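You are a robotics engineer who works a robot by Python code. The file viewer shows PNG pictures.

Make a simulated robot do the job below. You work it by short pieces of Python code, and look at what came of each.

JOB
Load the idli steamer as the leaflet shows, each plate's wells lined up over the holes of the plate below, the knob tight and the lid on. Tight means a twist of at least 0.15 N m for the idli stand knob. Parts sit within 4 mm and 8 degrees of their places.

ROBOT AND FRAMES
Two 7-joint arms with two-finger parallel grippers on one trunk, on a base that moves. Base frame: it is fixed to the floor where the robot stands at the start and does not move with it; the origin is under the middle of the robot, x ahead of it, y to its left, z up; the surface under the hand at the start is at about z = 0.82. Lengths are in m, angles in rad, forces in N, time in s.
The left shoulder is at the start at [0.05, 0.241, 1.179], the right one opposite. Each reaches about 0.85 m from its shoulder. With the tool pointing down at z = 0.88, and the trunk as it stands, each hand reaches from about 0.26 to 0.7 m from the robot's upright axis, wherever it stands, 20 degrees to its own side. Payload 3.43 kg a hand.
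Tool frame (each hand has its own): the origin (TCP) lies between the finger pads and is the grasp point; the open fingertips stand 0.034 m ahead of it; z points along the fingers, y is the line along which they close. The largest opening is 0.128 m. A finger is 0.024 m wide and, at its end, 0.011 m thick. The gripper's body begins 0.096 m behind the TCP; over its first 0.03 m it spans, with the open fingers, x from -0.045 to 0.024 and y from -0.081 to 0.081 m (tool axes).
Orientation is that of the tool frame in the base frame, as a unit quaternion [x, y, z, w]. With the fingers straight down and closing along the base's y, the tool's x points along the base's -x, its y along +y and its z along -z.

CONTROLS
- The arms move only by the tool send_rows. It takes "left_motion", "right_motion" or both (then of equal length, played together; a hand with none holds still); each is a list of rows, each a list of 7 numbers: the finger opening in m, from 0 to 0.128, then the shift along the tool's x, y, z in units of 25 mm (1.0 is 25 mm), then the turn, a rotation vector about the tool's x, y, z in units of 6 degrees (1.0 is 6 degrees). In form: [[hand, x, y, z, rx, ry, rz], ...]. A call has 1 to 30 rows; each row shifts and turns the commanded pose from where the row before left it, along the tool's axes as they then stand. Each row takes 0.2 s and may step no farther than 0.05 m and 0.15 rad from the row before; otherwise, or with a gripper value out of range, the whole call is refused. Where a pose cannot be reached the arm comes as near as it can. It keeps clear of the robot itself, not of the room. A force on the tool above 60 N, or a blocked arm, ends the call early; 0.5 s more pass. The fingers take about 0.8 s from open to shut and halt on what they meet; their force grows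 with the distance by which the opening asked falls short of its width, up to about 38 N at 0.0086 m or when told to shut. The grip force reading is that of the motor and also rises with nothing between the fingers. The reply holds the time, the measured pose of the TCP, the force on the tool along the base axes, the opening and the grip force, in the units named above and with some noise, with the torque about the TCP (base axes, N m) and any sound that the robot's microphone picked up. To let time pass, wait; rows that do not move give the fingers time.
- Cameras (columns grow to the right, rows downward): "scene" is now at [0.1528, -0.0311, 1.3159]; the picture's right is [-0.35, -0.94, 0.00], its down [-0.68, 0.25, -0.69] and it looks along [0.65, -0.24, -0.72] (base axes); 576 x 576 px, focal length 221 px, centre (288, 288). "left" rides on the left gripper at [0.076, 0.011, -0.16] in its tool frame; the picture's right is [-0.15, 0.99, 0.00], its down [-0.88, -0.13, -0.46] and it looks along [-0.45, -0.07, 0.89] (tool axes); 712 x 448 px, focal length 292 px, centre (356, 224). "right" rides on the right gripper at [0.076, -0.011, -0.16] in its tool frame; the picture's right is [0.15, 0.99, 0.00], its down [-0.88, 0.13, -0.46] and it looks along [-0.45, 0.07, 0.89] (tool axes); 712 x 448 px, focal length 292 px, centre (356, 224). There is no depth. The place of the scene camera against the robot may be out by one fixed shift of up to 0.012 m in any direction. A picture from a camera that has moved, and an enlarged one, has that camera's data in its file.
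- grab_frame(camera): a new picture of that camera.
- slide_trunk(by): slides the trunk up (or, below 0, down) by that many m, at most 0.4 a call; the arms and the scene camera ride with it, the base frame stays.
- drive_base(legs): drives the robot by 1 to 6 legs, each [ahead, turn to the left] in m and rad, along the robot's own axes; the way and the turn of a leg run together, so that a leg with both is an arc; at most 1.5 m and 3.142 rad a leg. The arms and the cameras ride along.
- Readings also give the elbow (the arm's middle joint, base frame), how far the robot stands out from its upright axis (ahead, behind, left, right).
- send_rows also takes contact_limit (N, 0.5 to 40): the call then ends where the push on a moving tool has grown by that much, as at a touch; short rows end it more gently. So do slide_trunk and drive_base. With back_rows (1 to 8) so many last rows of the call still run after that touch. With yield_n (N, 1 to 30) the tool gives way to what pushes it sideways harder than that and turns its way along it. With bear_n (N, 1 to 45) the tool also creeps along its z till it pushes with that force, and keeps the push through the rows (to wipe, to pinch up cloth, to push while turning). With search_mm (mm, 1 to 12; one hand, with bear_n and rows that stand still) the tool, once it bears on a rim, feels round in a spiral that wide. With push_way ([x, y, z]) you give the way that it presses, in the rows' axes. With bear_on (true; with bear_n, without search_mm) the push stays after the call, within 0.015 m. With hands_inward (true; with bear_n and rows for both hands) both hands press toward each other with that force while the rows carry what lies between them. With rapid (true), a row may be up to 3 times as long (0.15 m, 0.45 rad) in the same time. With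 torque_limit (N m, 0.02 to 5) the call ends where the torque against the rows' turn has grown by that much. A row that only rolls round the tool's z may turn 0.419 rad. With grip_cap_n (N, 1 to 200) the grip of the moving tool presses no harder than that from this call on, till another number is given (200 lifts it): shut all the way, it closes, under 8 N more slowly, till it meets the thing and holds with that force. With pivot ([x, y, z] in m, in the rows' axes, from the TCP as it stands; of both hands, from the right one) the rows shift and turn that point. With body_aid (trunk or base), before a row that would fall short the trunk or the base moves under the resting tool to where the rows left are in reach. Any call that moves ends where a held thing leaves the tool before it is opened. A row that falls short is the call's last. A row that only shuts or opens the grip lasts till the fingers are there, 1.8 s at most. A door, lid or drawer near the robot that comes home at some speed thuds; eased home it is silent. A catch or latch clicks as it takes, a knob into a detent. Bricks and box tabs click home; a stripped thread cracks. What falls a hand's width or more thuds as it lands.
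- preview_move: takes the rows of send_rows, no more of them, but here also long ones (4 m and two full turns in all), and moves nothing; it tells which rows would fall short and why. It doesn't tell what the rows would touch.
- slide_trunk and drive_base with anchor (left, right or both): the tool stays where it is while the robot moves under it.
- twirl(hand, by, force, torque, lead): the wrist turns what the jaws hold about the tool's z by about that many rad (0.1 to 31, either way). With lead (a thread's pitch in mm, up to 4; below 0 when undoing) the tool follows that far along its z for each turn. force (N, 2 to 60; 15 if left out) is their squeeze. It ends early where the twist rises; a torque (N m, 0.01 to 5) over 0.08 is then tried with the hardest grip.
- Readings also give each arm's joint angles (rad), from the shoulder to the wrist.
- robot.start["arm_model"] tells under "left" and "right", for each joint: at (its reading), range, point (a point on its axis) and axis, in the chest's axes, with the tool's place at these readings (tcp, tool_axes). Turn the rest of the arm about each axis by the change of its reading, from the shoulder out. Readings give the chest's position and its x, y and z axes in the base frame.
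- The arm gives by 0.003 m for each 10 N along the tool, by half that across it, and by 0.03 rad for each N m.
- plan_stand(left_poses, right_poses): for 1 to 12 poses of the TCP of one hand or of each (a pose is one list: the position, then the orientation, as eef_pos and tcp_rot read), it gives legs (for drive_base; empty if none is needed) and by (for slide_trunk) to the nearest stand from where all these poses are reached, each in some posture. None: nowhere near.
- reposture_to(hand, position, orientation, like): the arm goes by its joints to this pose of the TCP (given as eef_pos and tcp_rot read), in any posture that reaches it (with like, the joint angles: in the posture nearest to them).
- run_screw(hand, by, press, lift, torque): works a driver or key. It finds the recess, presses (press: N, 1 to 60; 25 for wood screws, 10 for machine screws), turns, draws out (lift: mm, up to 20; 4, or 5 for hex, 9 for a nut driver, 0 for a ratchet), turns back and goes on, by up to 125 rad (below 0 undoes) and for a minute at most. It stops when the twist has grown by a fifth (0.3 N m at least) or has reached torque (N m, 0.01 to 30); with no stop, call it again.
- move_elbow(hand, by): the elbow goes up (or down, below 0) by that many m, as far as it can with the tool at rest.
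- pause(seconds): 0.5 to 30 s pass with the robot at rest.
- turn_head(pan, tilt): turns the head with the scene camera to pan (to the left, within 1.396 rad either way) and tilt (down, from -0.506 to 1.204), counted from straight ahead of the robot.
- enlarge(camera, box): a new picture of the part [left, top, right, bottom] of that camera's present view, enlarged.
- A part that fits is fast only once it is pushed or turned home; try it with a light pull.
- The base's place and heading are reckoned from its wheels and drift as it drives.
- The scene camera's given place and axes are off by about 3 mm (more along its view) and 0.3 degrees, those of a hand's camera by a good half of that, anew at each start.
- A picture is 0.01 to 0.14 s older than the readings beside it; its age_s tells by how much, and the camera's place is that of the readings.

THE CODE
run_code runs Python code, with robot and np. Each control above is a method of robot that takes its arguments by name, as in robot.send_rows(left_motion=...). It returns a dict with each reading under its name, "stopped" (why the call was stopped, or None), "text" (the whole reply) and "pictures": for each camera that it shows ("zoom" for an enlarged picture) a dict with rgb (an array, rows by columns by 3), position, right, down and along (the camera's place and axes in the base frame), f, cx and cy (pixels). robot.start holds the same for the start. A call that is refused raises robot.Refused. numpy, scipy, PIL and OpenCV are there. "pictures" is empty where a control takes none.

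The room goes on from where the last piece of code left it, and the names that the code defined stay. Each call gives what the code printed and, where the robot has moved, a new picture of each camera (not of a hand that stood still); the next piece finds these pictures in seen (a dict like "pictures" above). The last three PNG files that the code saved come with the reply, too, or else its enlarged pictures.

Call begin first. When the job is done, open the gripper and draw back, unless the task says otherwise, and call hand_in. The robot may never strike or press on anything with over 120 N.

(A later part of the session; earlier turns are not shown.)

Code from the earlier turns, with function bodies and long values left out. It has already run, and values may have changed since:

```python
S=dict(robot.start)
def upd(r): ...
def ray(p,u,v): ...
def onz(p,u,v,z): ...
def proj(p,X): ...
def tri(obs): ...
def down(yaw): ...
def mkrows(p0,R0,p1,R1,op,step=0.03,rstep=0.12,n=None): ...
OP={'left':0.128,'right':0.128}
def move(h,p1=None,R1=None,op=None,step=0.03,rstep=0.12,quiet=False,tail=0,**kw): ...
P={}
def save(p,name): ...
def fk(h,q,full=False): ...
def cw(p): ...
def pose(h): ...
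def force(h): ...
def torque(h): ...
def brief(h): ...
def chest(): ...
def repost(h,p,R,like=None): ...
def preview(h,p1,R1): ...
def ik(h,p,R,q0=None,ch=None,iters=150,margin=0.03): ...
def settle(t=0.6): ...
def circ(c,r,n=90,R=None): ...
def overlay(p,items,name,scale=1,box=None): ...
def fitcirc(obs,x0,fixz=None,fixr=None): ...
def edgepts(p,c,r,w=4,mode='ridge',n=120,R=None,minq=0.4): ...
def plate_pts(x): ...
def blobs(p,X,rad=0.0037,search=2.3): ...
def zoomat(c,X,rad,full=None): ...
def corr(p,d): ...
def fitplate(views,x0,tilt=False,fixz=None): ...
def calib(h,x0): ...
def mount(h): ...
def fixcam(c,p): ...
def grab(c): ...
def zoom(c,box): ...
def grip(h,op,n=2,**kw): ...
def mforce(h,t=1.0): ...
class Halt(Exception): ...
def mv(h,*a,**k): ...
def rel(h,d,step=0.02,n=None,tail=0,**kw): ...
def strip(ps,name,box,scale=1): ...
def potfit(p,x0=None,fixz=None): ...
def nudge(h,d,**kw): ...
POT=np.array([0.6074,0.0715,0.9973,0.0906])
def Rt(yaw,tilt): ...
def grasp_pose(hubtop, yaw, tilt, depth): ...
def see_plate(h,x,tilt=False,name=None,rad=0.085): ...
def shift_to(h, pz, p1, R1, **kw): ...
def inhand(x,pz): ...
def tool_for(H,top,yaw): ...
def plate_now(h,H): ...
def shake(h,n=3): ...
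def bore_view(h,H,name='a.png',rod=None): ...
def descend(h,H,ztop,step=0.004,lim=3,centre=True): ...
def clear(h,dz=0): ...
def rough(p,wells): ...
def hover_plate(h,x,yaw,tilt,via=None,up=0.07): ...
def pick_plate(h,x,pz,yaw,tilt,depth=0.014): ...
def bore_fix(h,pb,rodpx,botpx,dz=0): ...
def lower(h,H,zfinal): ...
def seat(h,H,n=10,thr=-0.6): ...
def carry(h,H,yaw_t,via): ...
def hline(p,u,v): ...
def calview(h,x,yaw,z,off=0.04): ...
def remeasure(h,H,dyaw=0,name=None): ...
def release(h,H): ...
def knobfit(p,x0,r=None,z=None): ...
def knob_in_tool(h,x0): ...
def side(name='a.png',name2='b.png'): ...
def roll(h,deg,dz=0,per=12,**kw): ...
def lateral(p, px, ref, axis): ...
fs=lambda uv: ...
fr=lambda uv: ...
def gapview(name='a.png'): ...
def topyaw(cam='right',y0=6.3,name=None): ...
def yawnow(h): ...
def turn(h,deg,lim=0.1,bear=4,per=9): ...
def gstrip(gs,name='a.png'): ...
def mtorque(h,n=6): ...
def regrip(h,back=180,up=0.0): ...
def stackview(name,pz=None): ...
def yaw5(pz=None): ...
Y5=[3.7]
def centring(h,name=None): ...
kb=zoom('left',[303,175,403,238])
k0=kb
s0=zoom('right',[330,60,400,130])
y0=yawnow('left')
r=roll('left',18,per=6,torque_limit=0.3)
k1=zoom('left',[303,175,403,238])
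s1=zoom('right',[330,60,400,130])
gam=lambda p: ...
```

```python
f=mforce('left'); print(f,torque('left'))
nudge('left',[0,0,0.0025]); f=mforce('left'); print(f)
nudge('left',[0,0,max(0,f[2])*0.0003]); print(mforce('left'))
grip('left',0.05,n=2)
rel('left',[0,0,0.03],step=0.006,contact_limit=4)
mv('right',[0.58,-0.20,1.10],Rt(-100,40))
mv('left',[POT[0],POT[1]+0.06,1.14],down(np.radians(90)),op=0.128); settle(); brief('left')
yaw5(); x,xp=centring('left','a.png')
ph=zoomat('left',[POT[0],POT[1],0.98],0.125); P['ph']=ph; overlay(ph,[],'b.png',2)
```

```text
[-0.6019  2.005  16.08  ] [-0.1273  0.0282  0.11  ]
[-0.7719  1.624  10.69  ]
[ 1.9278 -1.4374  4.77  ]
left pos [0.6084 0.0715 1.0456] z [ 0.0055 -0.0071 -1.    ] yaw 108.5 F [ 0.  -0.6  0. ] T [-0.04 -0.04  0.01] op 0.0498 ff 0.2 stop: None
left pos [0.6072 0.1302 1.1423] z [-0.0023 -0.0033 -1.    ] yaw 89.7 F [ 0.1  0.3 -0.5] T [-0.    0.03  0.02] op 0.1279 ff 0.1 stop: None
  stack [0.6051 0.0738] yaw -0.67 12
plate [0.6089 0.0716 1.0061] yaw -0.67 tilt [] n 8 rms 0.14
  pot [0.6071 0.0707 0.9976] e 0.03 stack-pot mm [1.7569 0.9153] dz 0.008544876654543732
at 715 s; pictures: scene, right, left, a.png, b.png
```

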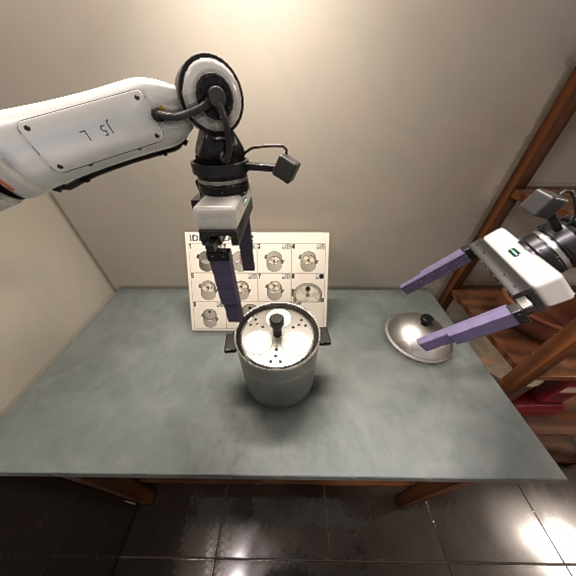

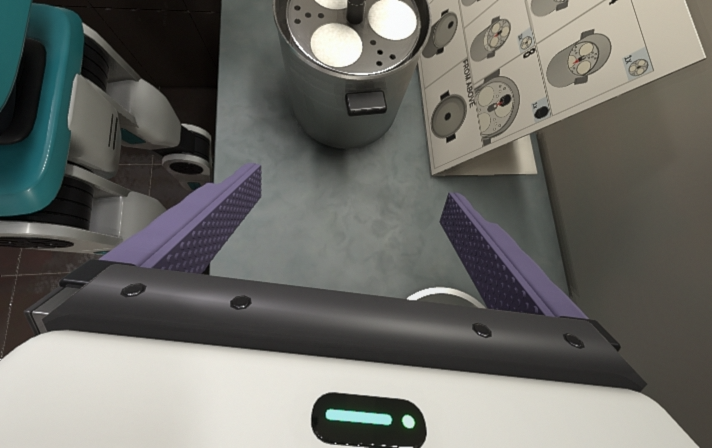

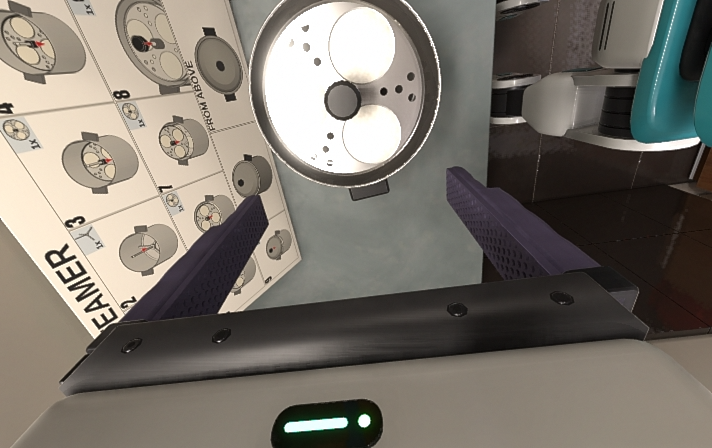

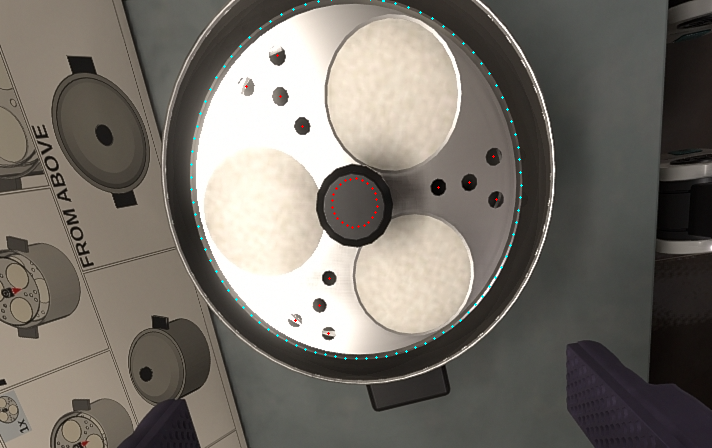

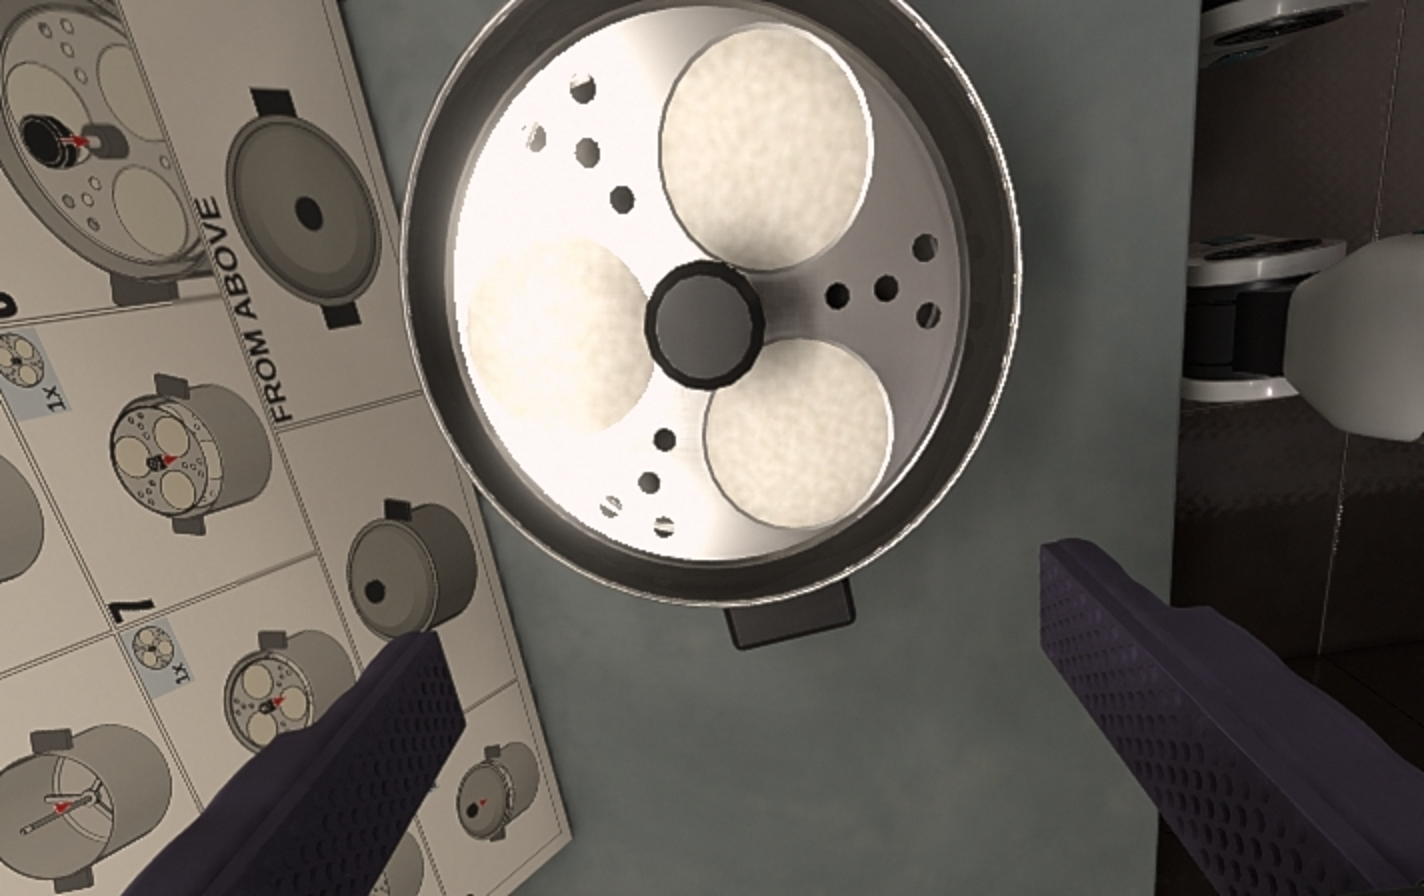

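```python
ph=P['ph']
print('knob',onz(ph,704.5/2,326/2,1.037),'handle',[onz(ph,u/2,v/2,0.972) for u,v in [(737,649),(856,622)]])
hm=(onz(ph,737/2,649/2,0.972)+onz(ph,856/2,622/2,0.972))/2; print('handle dir',np.degrees(np.arctan2(*(hm[:2]-xp[:2])[::-1])))
mv('left',[0.52,0.33,1.12],down(np.radians(90)))
def stackview(name,y0,pz=None):
    pz=pz or zoom('scene',[228,290,328,390])
    x=np.array([0.6045,0.074,1.0042,np.radians(y0)])
    for s in (3.0,2.3):
        d=blobs(pz,plate_pts(x),search=s); x,e=fitplate([(pz,d)],x)
    print(x[:3],np.degrees(x[3]),len(d),e)
    x4=x+[0,0,-0.0305,np.radians(60)]
    p2=dict(pz); p2['rgb']=(255*(pz['rgb']/255.)**0.5).astype(np.uint8)
    it=[(circ(c,0.0037,16),'red') for c in plate_pts(x4)]
    overlay(p2,it,name,3,box=(70,300,510,470)); return x,pz
settle(); x,pz=stackview('a.png',-0.6)
```

```text
knob [0.6078 0.0708 1.037 ] handle [array([0.6182, 0.1872, 0.972 ]), array([0.5729, 0.1833, 0.972 ])]
handle dir 95.77398129184819
[0.6051 0.0739 1.0039] -0.6638877668472899 12 0.13438163191762895
at 718 s; pictures: scene, left, a.png
```

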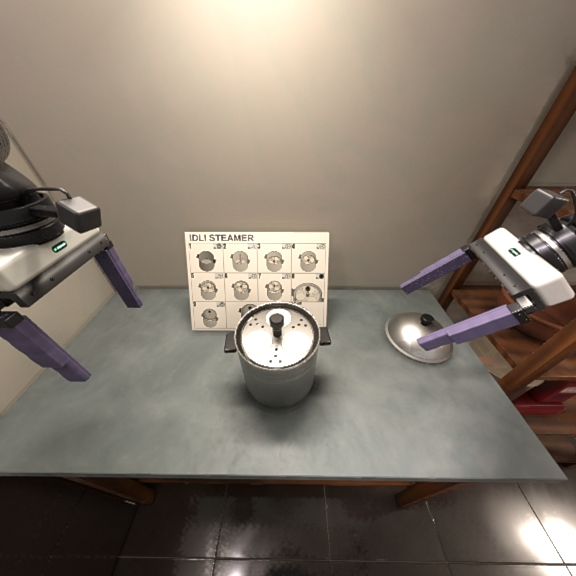

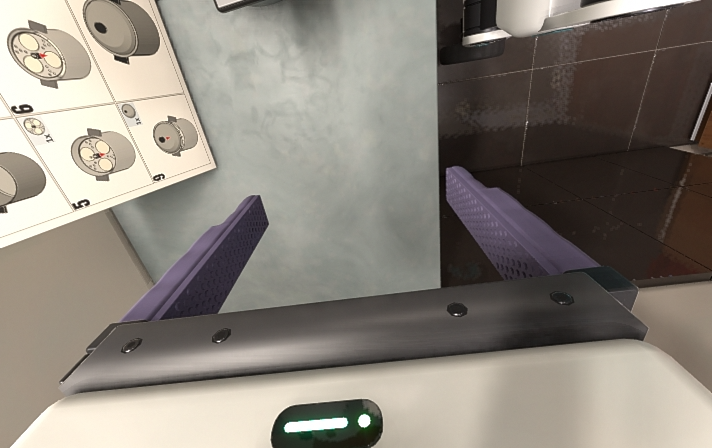

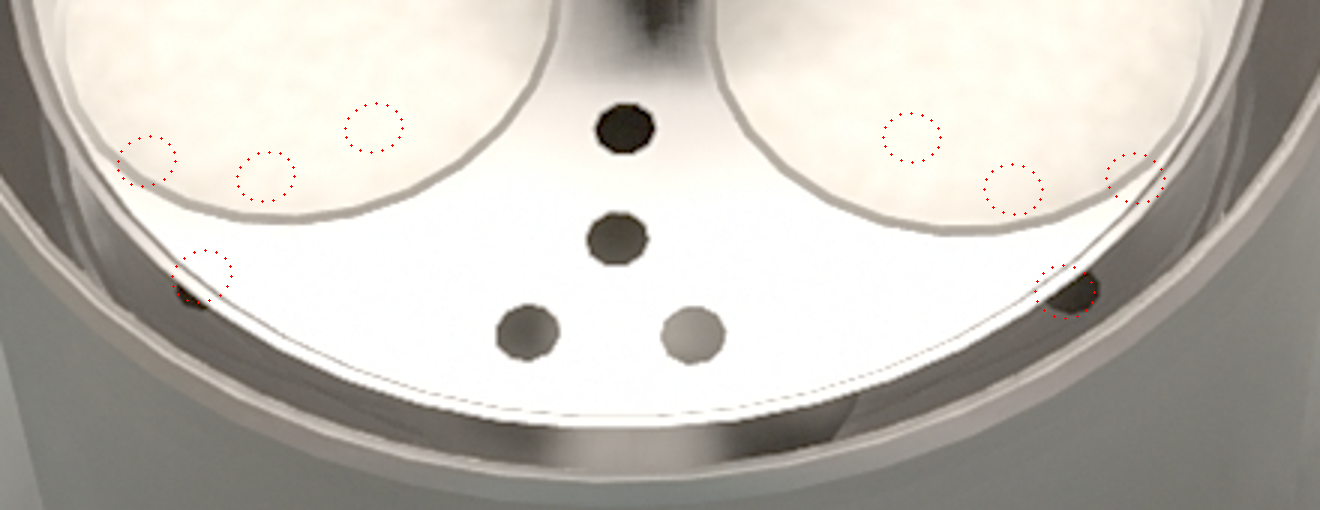

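```python
OP['left']=0.05
Rk=down(np.radians(108.5))
mv('left',[0.6078,0.072,1.12],Rk); 
mv('left',[0.6078,0.0716,1.085],Rk,step=0.01); settle()
xk,t,kb=knob_in_tool('left',np.array([0.6080,0.0718,1.037]))
xk,e=knobfit(kb,xk,z=1.037); print(xk,e); overlay(kb,[(circ(xk[:3],xk[3],24),'red')],'a.png')
shift_to('left',kb,[xk[0],xk[1],1.0465],Rk,step=0.005,contact_limit=4); settle(1.0); brief('left')
xk,t,kb=knob_in_tool('left',xk); overlay(kb,[(circ(xk[:3],xk[3],24),'red')],'b.png')
```

```text
knob top [0.6083 0.071  1.0419] in tool [ 0.0006 -0.0003  0.0434] e 0.09
[0.6081 0.0729 1.037  0.0125] 9.325757783169766e-05
left pos [0.6089 0.0734 1.0453] z [ 0.0044  0.0045 -1.    ] yaw 108.5 F [-0.2 -0.1  0.4] T [ 0.03 -0.01  0.01] op 0.0499 ff 0.1 stop: None
knob top [0.6086 0.0707 1.0407] in tool [0.0024 0.001  0.0048] e 0.07
at 725 s; pictures: scene, left, a.png, b.png
```

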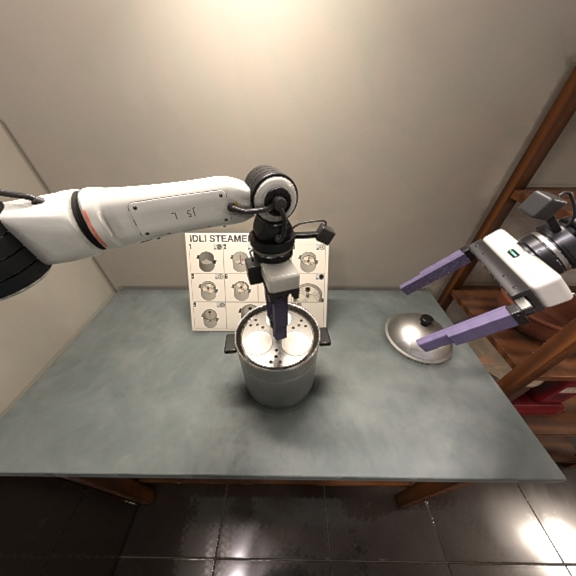

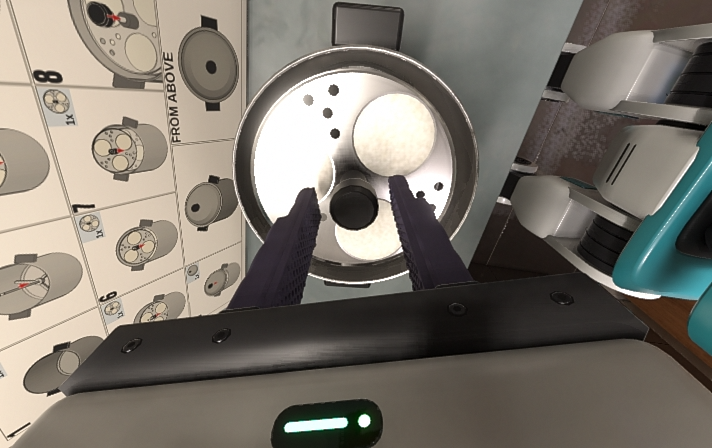

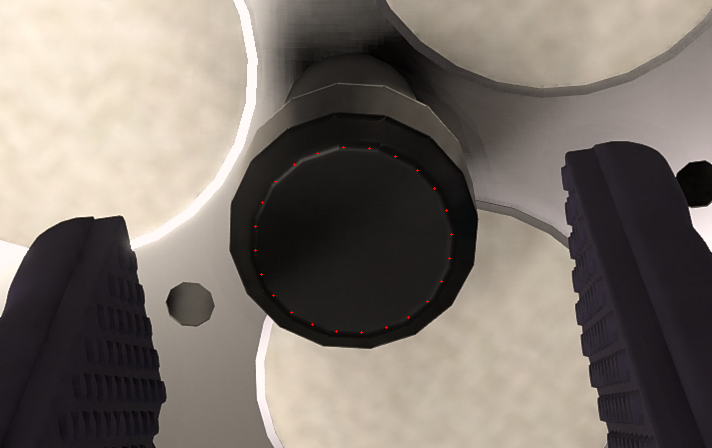

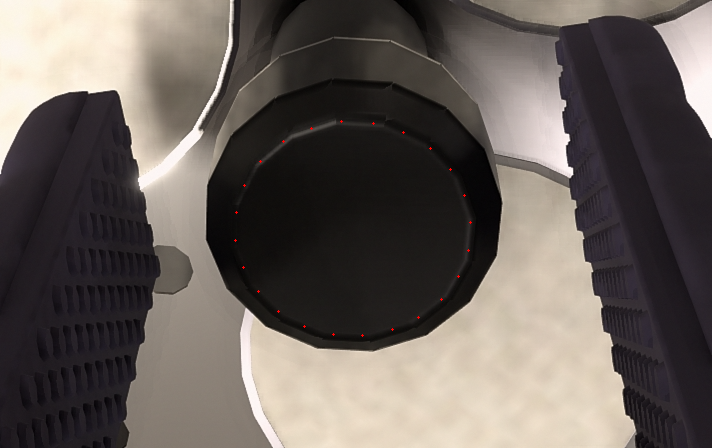

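```python
p,R=pose('left'); nudge('left',R.apply([0.0016,0.0009,0])); settle(0.8)
grip('left',0.0,n=3); f=mforce('left'); print(f)
nudge('left',[f[0]*0.00015,f[1]*0.00015,-0.002]); print(mforce('left'))
Y5[0]=-0.67; yaw5(); YK0=yawnow('left'); print(YK0)
for i in range(4):
    r=roll('left',-3,per=0.3); print('knob %.1f'%(yawnow('left')-YK0),force('left').round(1),torque('left').round(2),S['left_opening'],r['stopped']); yaw5()
    if Y5[0]>6: break
```

```text
left pos [0.6083 0.0718 1.0452] z [ 0.0044  0.0045 -1.    ] yaw 108.5 F [-0.   0.9  0.6] T [ 0.01 -0.02  0.01] op 0.0288 ff 38.0 stop: None
[ 0.3085 -0.1751 -0.09  ]
[-0.414   2.0734  4.42  ]
  stack [0.605  0.0737] yaw -0.61 11
108.53710608354648
knob 2.8 [0.5 0.6 4.3] [ 0.02 -0.   -0.2 ] 0.0288 None
  stack [0.6048 0.0736] yaw 0.36 11
knob 5.8 [ 0.1 -0.2  4.2] [ 0.04  0.03 -0.18] 0.0288 None
  stack [0.6049 0.0737] yaw 1.38 11
knob 8.5 [-0.2  1.   3.5] [ 0.02  0.05 -0.17] 0.0288 None
  stack [0.605  0.0737] yaw 2.41 11
knob 11.4 [-1.3 -0.4  4.1] [ 0.05  0.08 -0.14] 0.0288 None
  stack [0.6048 0.0737] yaw 3.33 11
at 739 s; pictures: scene, left, 1064_zoom.png, 1066_zoom.png, 1068_zoom.png
```

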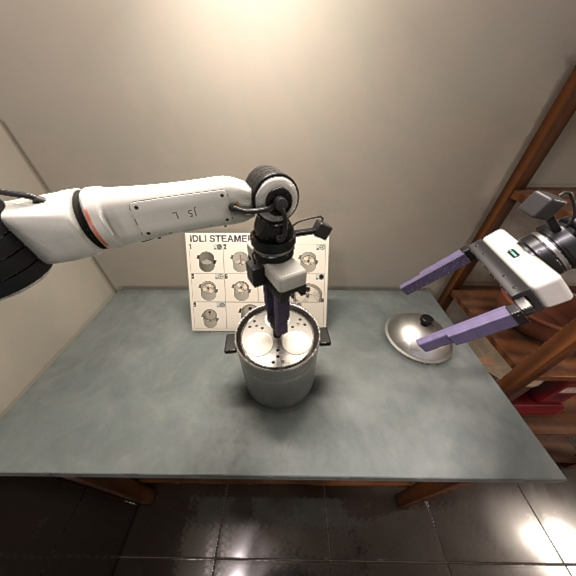

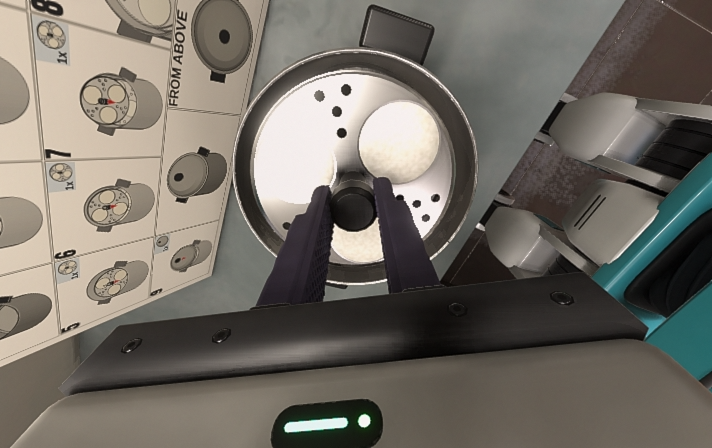

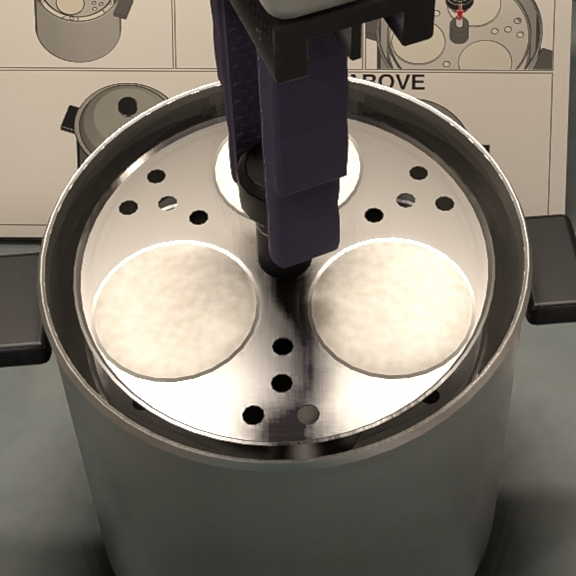

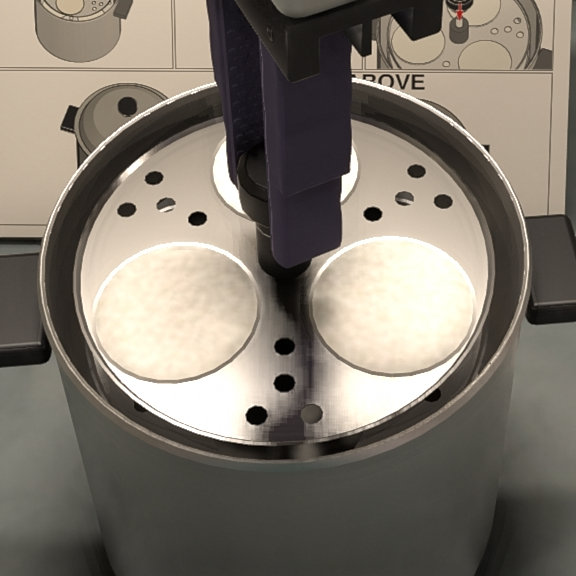

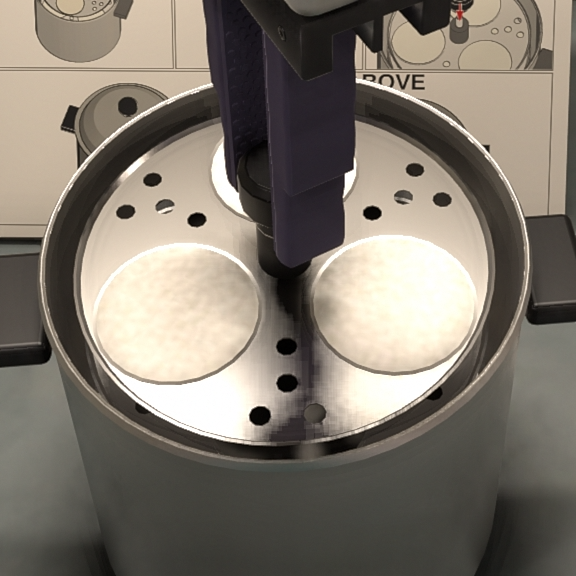

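```python
for i in range(5):
    r=roll('left',-3,per=0.25); print('knob %.1f'%(yawnow('left')-YK0),force('left').round(1),torque('left').round(2),S['left_opening'],r['stopped']); yaw5()
    if Y5[0]>6.6: break
back=yawnow('left')-YK0
nudge('left',[0,0,-0.002]); settle(1.5); print(force('left'),torque('left'))
r=roll('left',back+22,per=7,torque_limit=0.36); print(r['stopped'],'knob %.1f'%(yawnow('left')-YK0),force('left'),torque('left'),S['left_opening'],[l for l in r['text'].split('\n') if 'heard' in l])
yaw5()
```

```text
knob 14.5 [-1.   2.5  4.7] [-0.03  0.08 -0.19] 0.0288 None
  stack [0.6046 0.0736] yaw 4.41 11
knob 17.5 [0.4 1.  4.1] [-0.01  0.05 -0.12] 0.0288 None
  stack [0.6046 0.0736] yaw 5.45 11
knob 20.6 [-0.1  0.7  3.4] [ 0.01  0.05 -0.16] 0.0288 None
  stack [0.6046 0.0736] yaw 6.49 10
knob 23.3 [-0.5  0.   4.4] [ 0.04  0.04 -0.19] 0.0288 None
  stack [0.6047 0.0737] yaw 7.42 10
[0.0937 1.2047 7.3   ] [ 0.0359  0.0769 -0.03  ]
None knob -20.3 [-0.1198  0.9141  7.7   ] [0.0453 0.0803 0.31  ] 0.0288 []
  stack [0.6048 0.0736] yaw 5.14 11
at 754 s; pictures: scene, left, 1075_zoom.png, 1077_zoom.png, 1081_zoom.png
```

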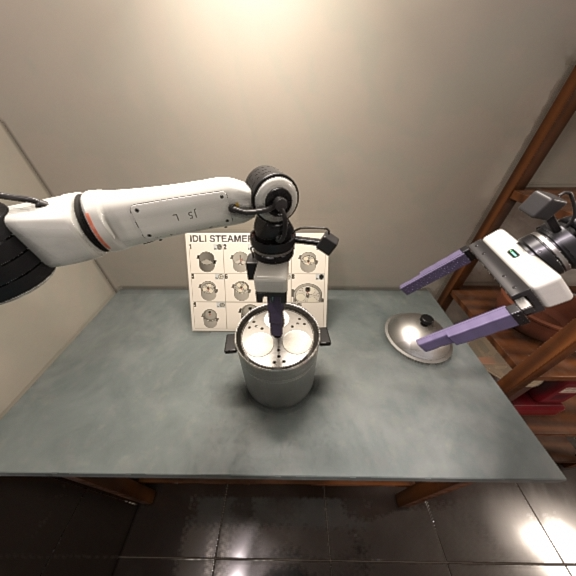

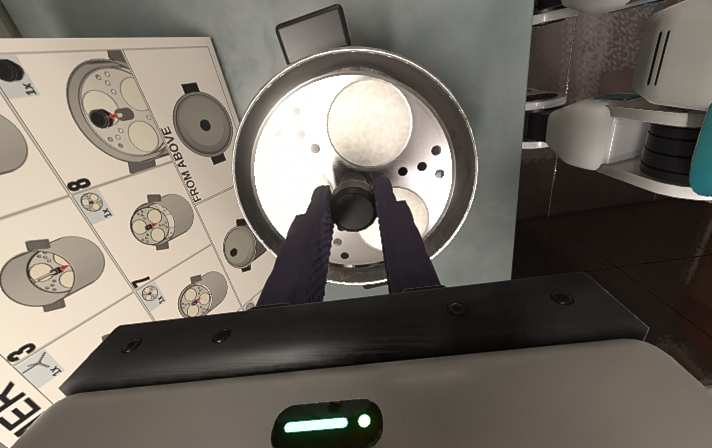

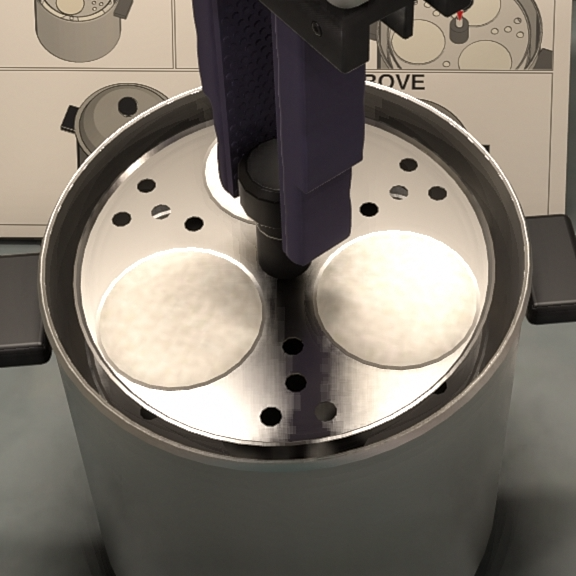

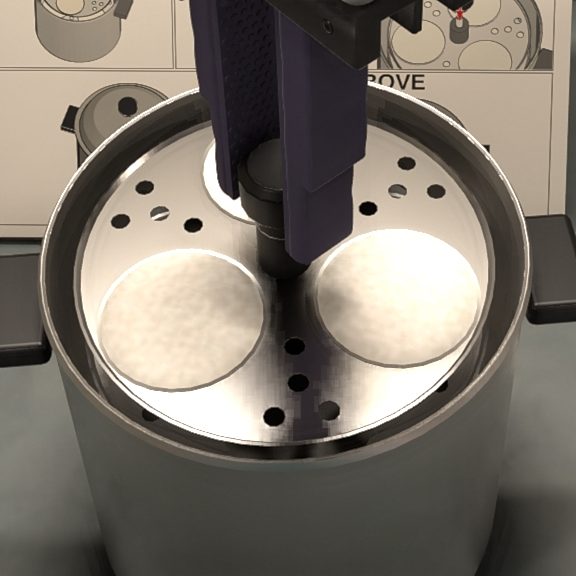

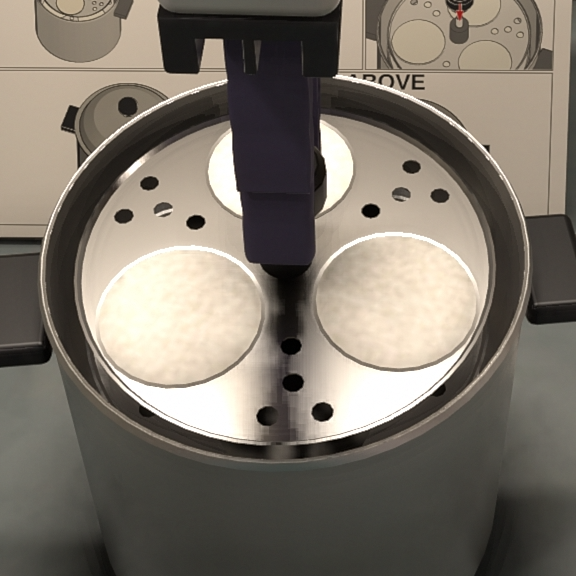

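```python
nudge('left',[0,0,0.0025]); print(mforce('left'),torque('left'))
grip('left',0.05,n=2)
rel('left',[0,0,0.03],step=0.006,contact_limit=4)
mv('left',[POT[0],POT[1]+0.045,1.15],down(np.radians(90)),op=0.128); settle(); brief('left')
yaw5(); x,xp=centring('left','b.png')
mv('left',[0.50,0.33,1.12],down(np.radians(90))); settle()
x,pz=stackview('a.png',Y5[0])
```

```text
[0.3451 0.3384 3.41  ] [0.0282 0.0103 0.09  ]
left pos [0.6084 0.0725 1.0435] z [ 0.004  0.002 -1.   ] yaw 87.6 F [-0.2  0.   0.3] T [ 0.   -0.01  0.02] op 0.05 ff 0.1 stop: None
left pos [0.6086 0.1164 1.1488] z [-0.0011 -0.0016 -1.    ] yaw 89.9 F [-0.5  0.   0.1] T [ 0.03  0.   -0.01] op 0.1279 ff 0.0 stop: None
  stack [0.6048 0.0735] yaw 4.78 12
plate [0.6093 0.0709 1.0057] yaw 4.89 tilt [] n 9 rms 0.15
  pot [0.6077 0.07   0.9971] e 0.04 stack-pot mm [1.6272 0.9605] dz 0.008575479027952304
[0.6049 0.0735 1.0039] 4.799787274271757 12 0.2121493320429046
at 763 s; pictures: scene, left, b.png, a.png
```

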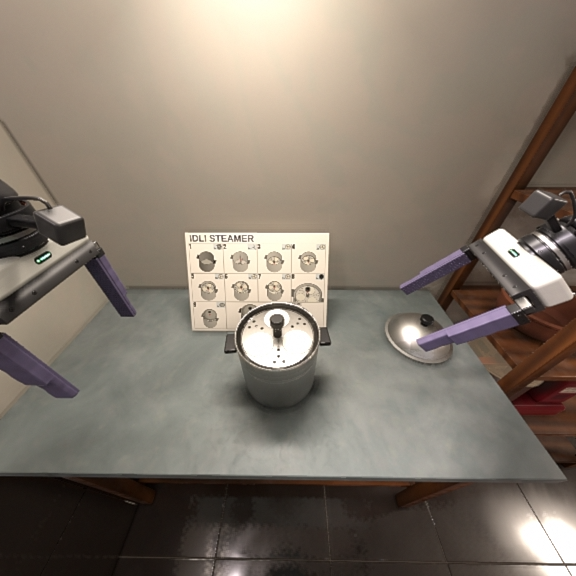

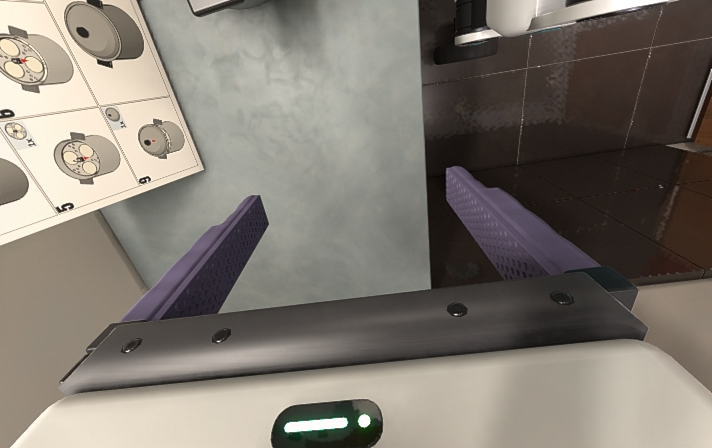

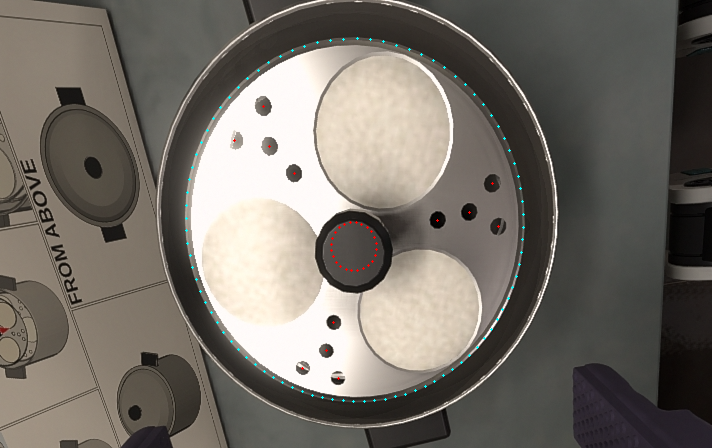

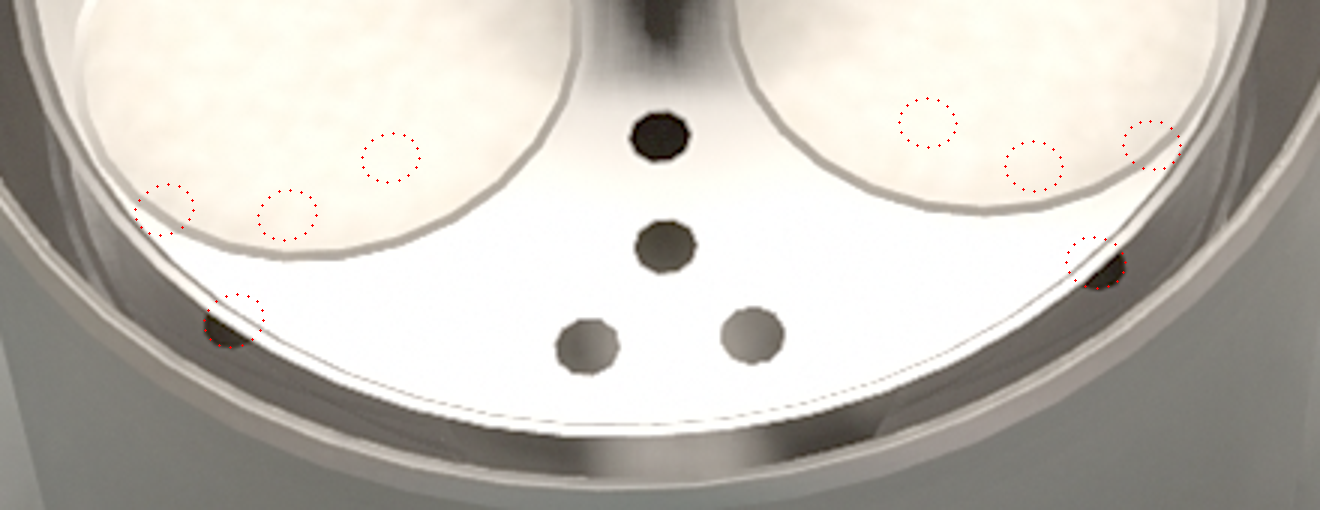

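```python
LK=np.array([0.729,-0.349,0.903])
print(ik('right',*grasp_pose(LK,-170,15,0.02)))
OP['right']=0.10
mv('right',[0.62,-0.26,1.08],Rt(-140,22))
mv('right',[0.70,-0.28,1.02],Rt(-170,18)); settle(); brief('right')
ra=zoomat('right',[LK[0],LK[1],0.85],0.11); P['lida']=ra; save(ra,'a.png')
mv('right',[0.715,-0.352,1.01],Rt(-170,18)); settle(); brief('right')
rb=zoomat('right',[LK[0],LK[1],0.85],0.11); P['lidb']=rb; save(rb,'b.png'); print(S['right_joint angles'])
```

```text
(array([ 1.5595,  0.9501, -1.8423,  1.2771, -1.5393,  1.0417,  0.1694]), np.float64(6.999698517994435e-05), array([ 0.3816, -0.4346,  1.2225]))
right pos [ 0.6992 -0.2795  1.019 ] z [ 0.3008  0.053  -0.9522] yaw -169.7 F [-0.8 -0.4  0.1] T [-0.01  0.03 -0.01] op 0.0998 ff 0.0 stop: None
right pos [ 0.7152 -0.3514  1.0089] z [ 0.2994  0.0509 -0.9528] yaw -170.2 F [-0.4 -0.1  0.1] T [ 0.01 -0.01  0.01] op 0.0998 ff 0.0 stop: None
[1.721, 1.042, -1.77, 1.403, -1.548, 1.211, 0.201]
at 768 s; pictures: scene, right, a.png, b.png
```

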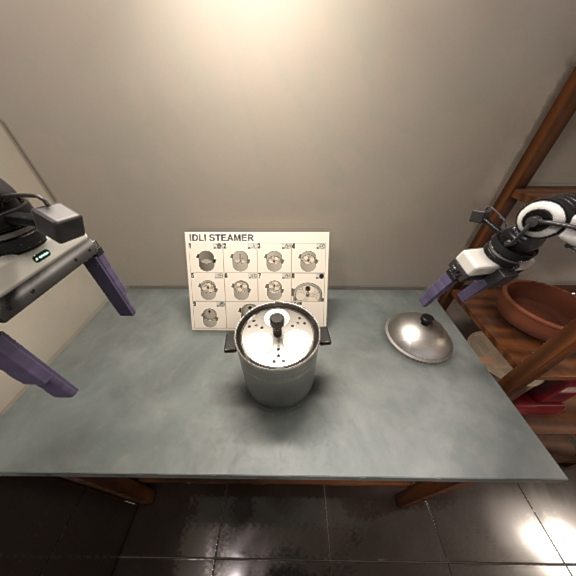

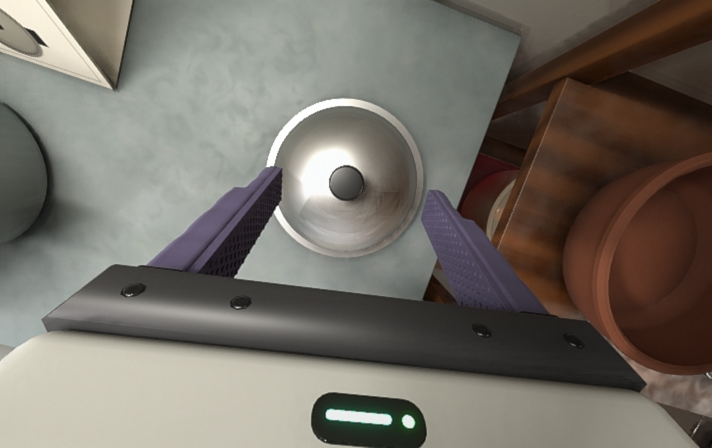

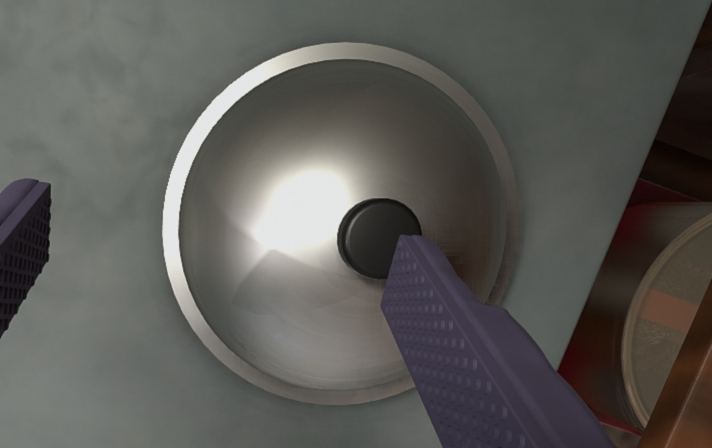

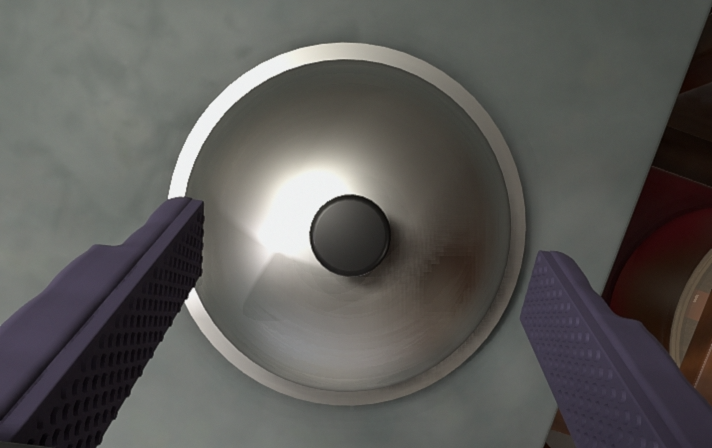

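```python
X,res=tri([(ra,385,237),(rb,350.5,235)]);print('knob top',X,res, np.linalg.norm(onz(rb,310,235,X[2]-0.002)-onz(rb,391,235,X[2]-0.002)))
xl,e=fitcirc([(ra,[(163,230),(345,42),(335,406),(200,115),(215,358),(470,100)]),(rb,[(345,42),(526,230),(350,406),(470,358),(220,358),(215,100)])],[X[0],X[1],0.83,0.094]);print(xl,e)
for it in range(2):
    xl,e=fitcirc([(p,edgepts(p,xl[:3],xl[3],w=4,mode='abs')) for p in (ra,rb)],xl);print(xl,e)
LID=xl; LK=np.array([xl[0],xl[1],X[2]])
z=zoomat('scene',LK-[0,0,0.03],0.06); p2=dict(z); p2['rgb']=(255*(z['rgb']/255.)**0.6).astype(np.uint8); overlay(p2,[],'a.png',1.5)
```

```text
knob top [ 0.7298 -0.3437  0.9137] [0.0002 0.0002] 0.0327159028060413
[ 0.7284 -0.3435  0.8337  0.0934] 0.00022440031388771403
[ 0.7289 -0.3435  0.8344  0.0929] 7.703288306669387e-05
[ 0.7289 -0.3435  0.8344  0.0929] 8.763077200764358e-05
at 768 s; pictures: a.png
```

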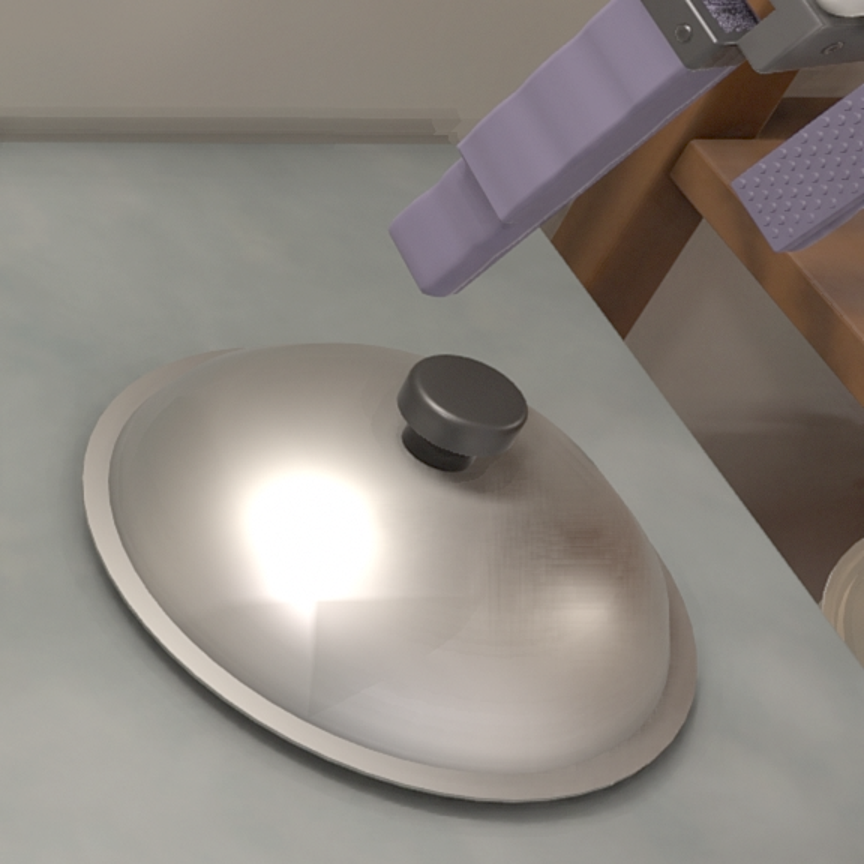

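```python
def lidfit(h,x0,name=None):
    pz=zoomat(h,x0[:3],0.10); x=np.array(x0,float)
    for w in (8,4,3):
        x,e=fitcirc([(pz,edgepts(pz,x[:3],0.0929,w=w,mode='abs'))],np.r_[x[:3],0.0929],fixr=0.0929)
    q,R=pz['tool']; t=R.inv().apply(x[:3]-q); print('lid',x[:3],'e %.2f'%(e*1000),'in tool',t)
    if name: overlay(pz,[(circ(x[:3],0.0929),'red')],name)
    return x,t,pz
LK[2]=0.9135
p,R=grasp_pose(LK,-170,18,0.017)
OP['right']=0.056
shift_to('right',rb,p+[0,0,0.025],R,step=0.012); settle()
xl,t,pz=lidfit('right',LID)
p,R=grasp_pose([xl[0],xl[1],LK[2]],-170,18,0.017)
shift_to('right',pz,p,R,step=0.004,contact_limit=4); settle(); brief('right')
xl,t,pz=lidfit('right',xl,'a.png')
z=zoomat('scene',LK-[0,0,0.02],0.05); p2=dict(z); p2['rgb']=(255*(z['rgb']/255.)**0.6).astype(np.uint8); overlay(p2,[],'b.png',1)
```

```text
lid [ 0.7291 -0.3449  0.8341] e 0.05 in tool [-0.0302 -0.001   0.117 ]
right pos [ 0.7218 -0.3452  0.9306] z [ 0.309   0.06   -0.9492] yaw -170.1 F [ 0.4 -0.3 -0.9] T [ 0.03 -0.01  0.03] op 0.0559 ff 0.1 stop: None
lid [ 0.7301 -0.3438  0.8334] e 0.05 in tool [-0.0224  0.0005  0.0952]
at 773 s; pictures: scene, right, left, a.png, b.png
```

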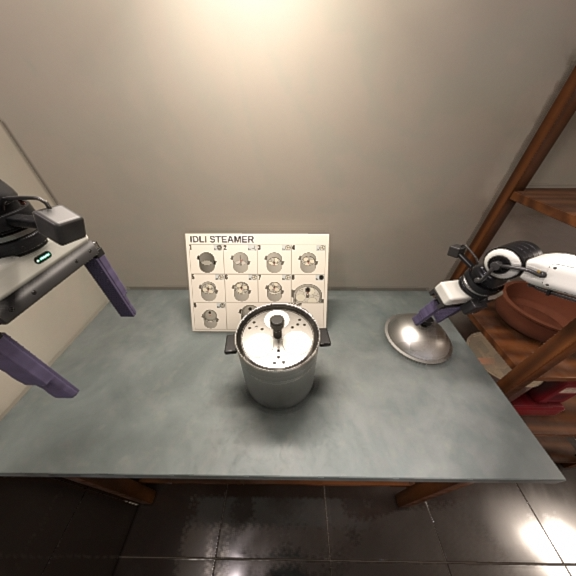

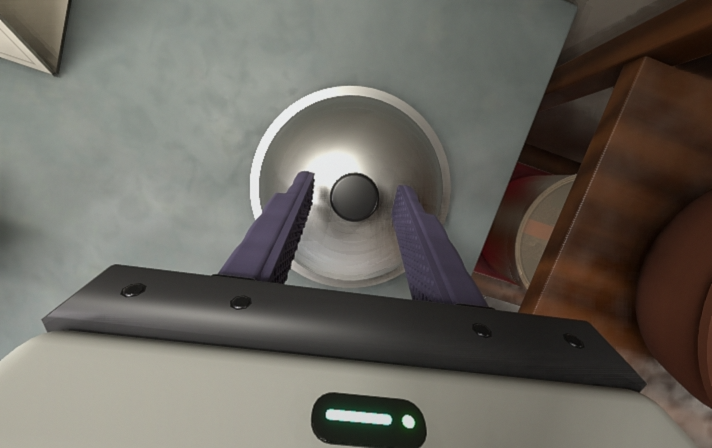

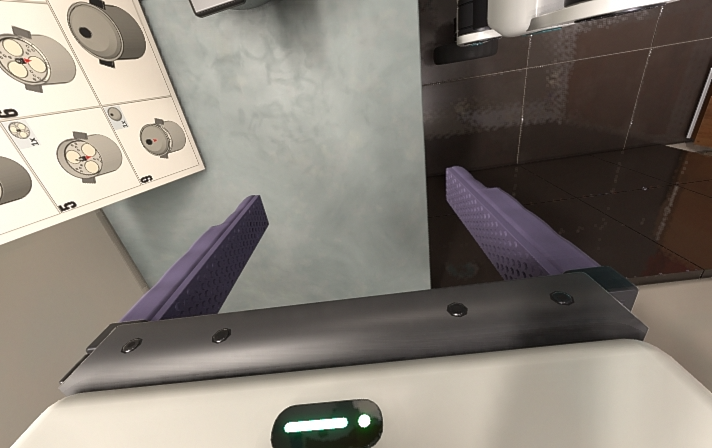

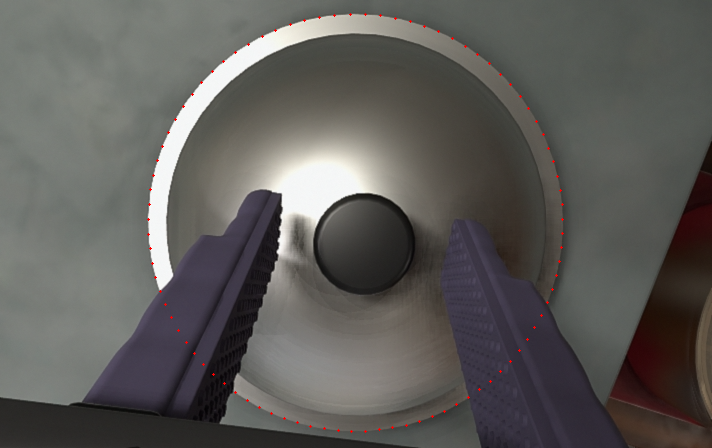

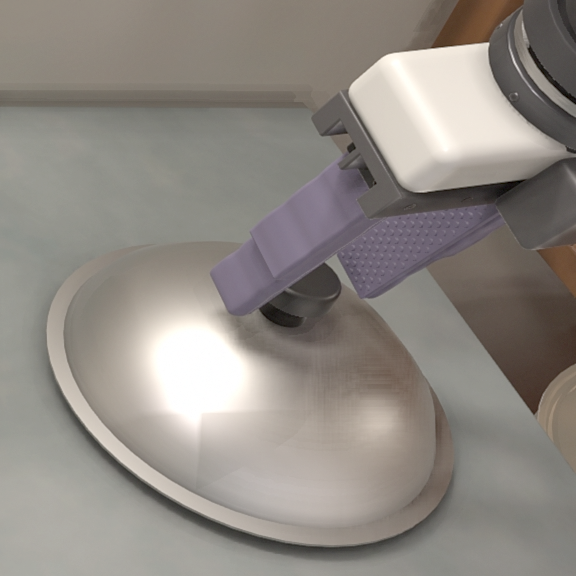

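```python
t0=t.copy()
grip('right',0.0,n=3); print(mforce('right'))
rel('right',[0,0,0.008],step=0.004); print(mforce('right',1.5))
xl,t1,pz=lidfit('right',xl+[0,0,0.008,0])
shake('right'); settle(2)
xl,t2,pz=lidfit('right',xl,'a.png'); brief('right'); print((t1-t0)*1000,(t2-t1)*1000)
q,Rq=pz['tool']; HL=(t2,Rq.inv())
```

```text
right pos [ 0.7218 -0.3453  0.9304] z [ 0.309   0.06   -0.9492] yaw -170.1 F [ 0.8 -0.5  3. ] T [-0.06  0.02 -0.03] op 0.0323 ff 37.6 stop: None
[-0.7261 -0.5196  3.24  ]
[ 0.1803 -0.1153 -1.76  ]
lid [ 0.7294 -0.3448  0.8388] e 0.05 in tool [-0.0223  0.0004  0.095 ]
lid [ 0.7289 -0.3437  0.8395] e 0.04 in tool [-0.0222  0.0003  0.095 ]
right pos [ 0.7201 -0.3451  0.9367] z [ 0.3069  0.0594 -0.9499] yaw -170.1 F [ 0.6 -0.1 -0.9] T [-0.03 -0.    0.03] op 0.0323 ff 37.9 stop: None
[ 0.1266 -0.0976 -0.2289] [ 0.05   -0.0543  0.0196]
at 782 s; pictures: scene, right, a.png
```

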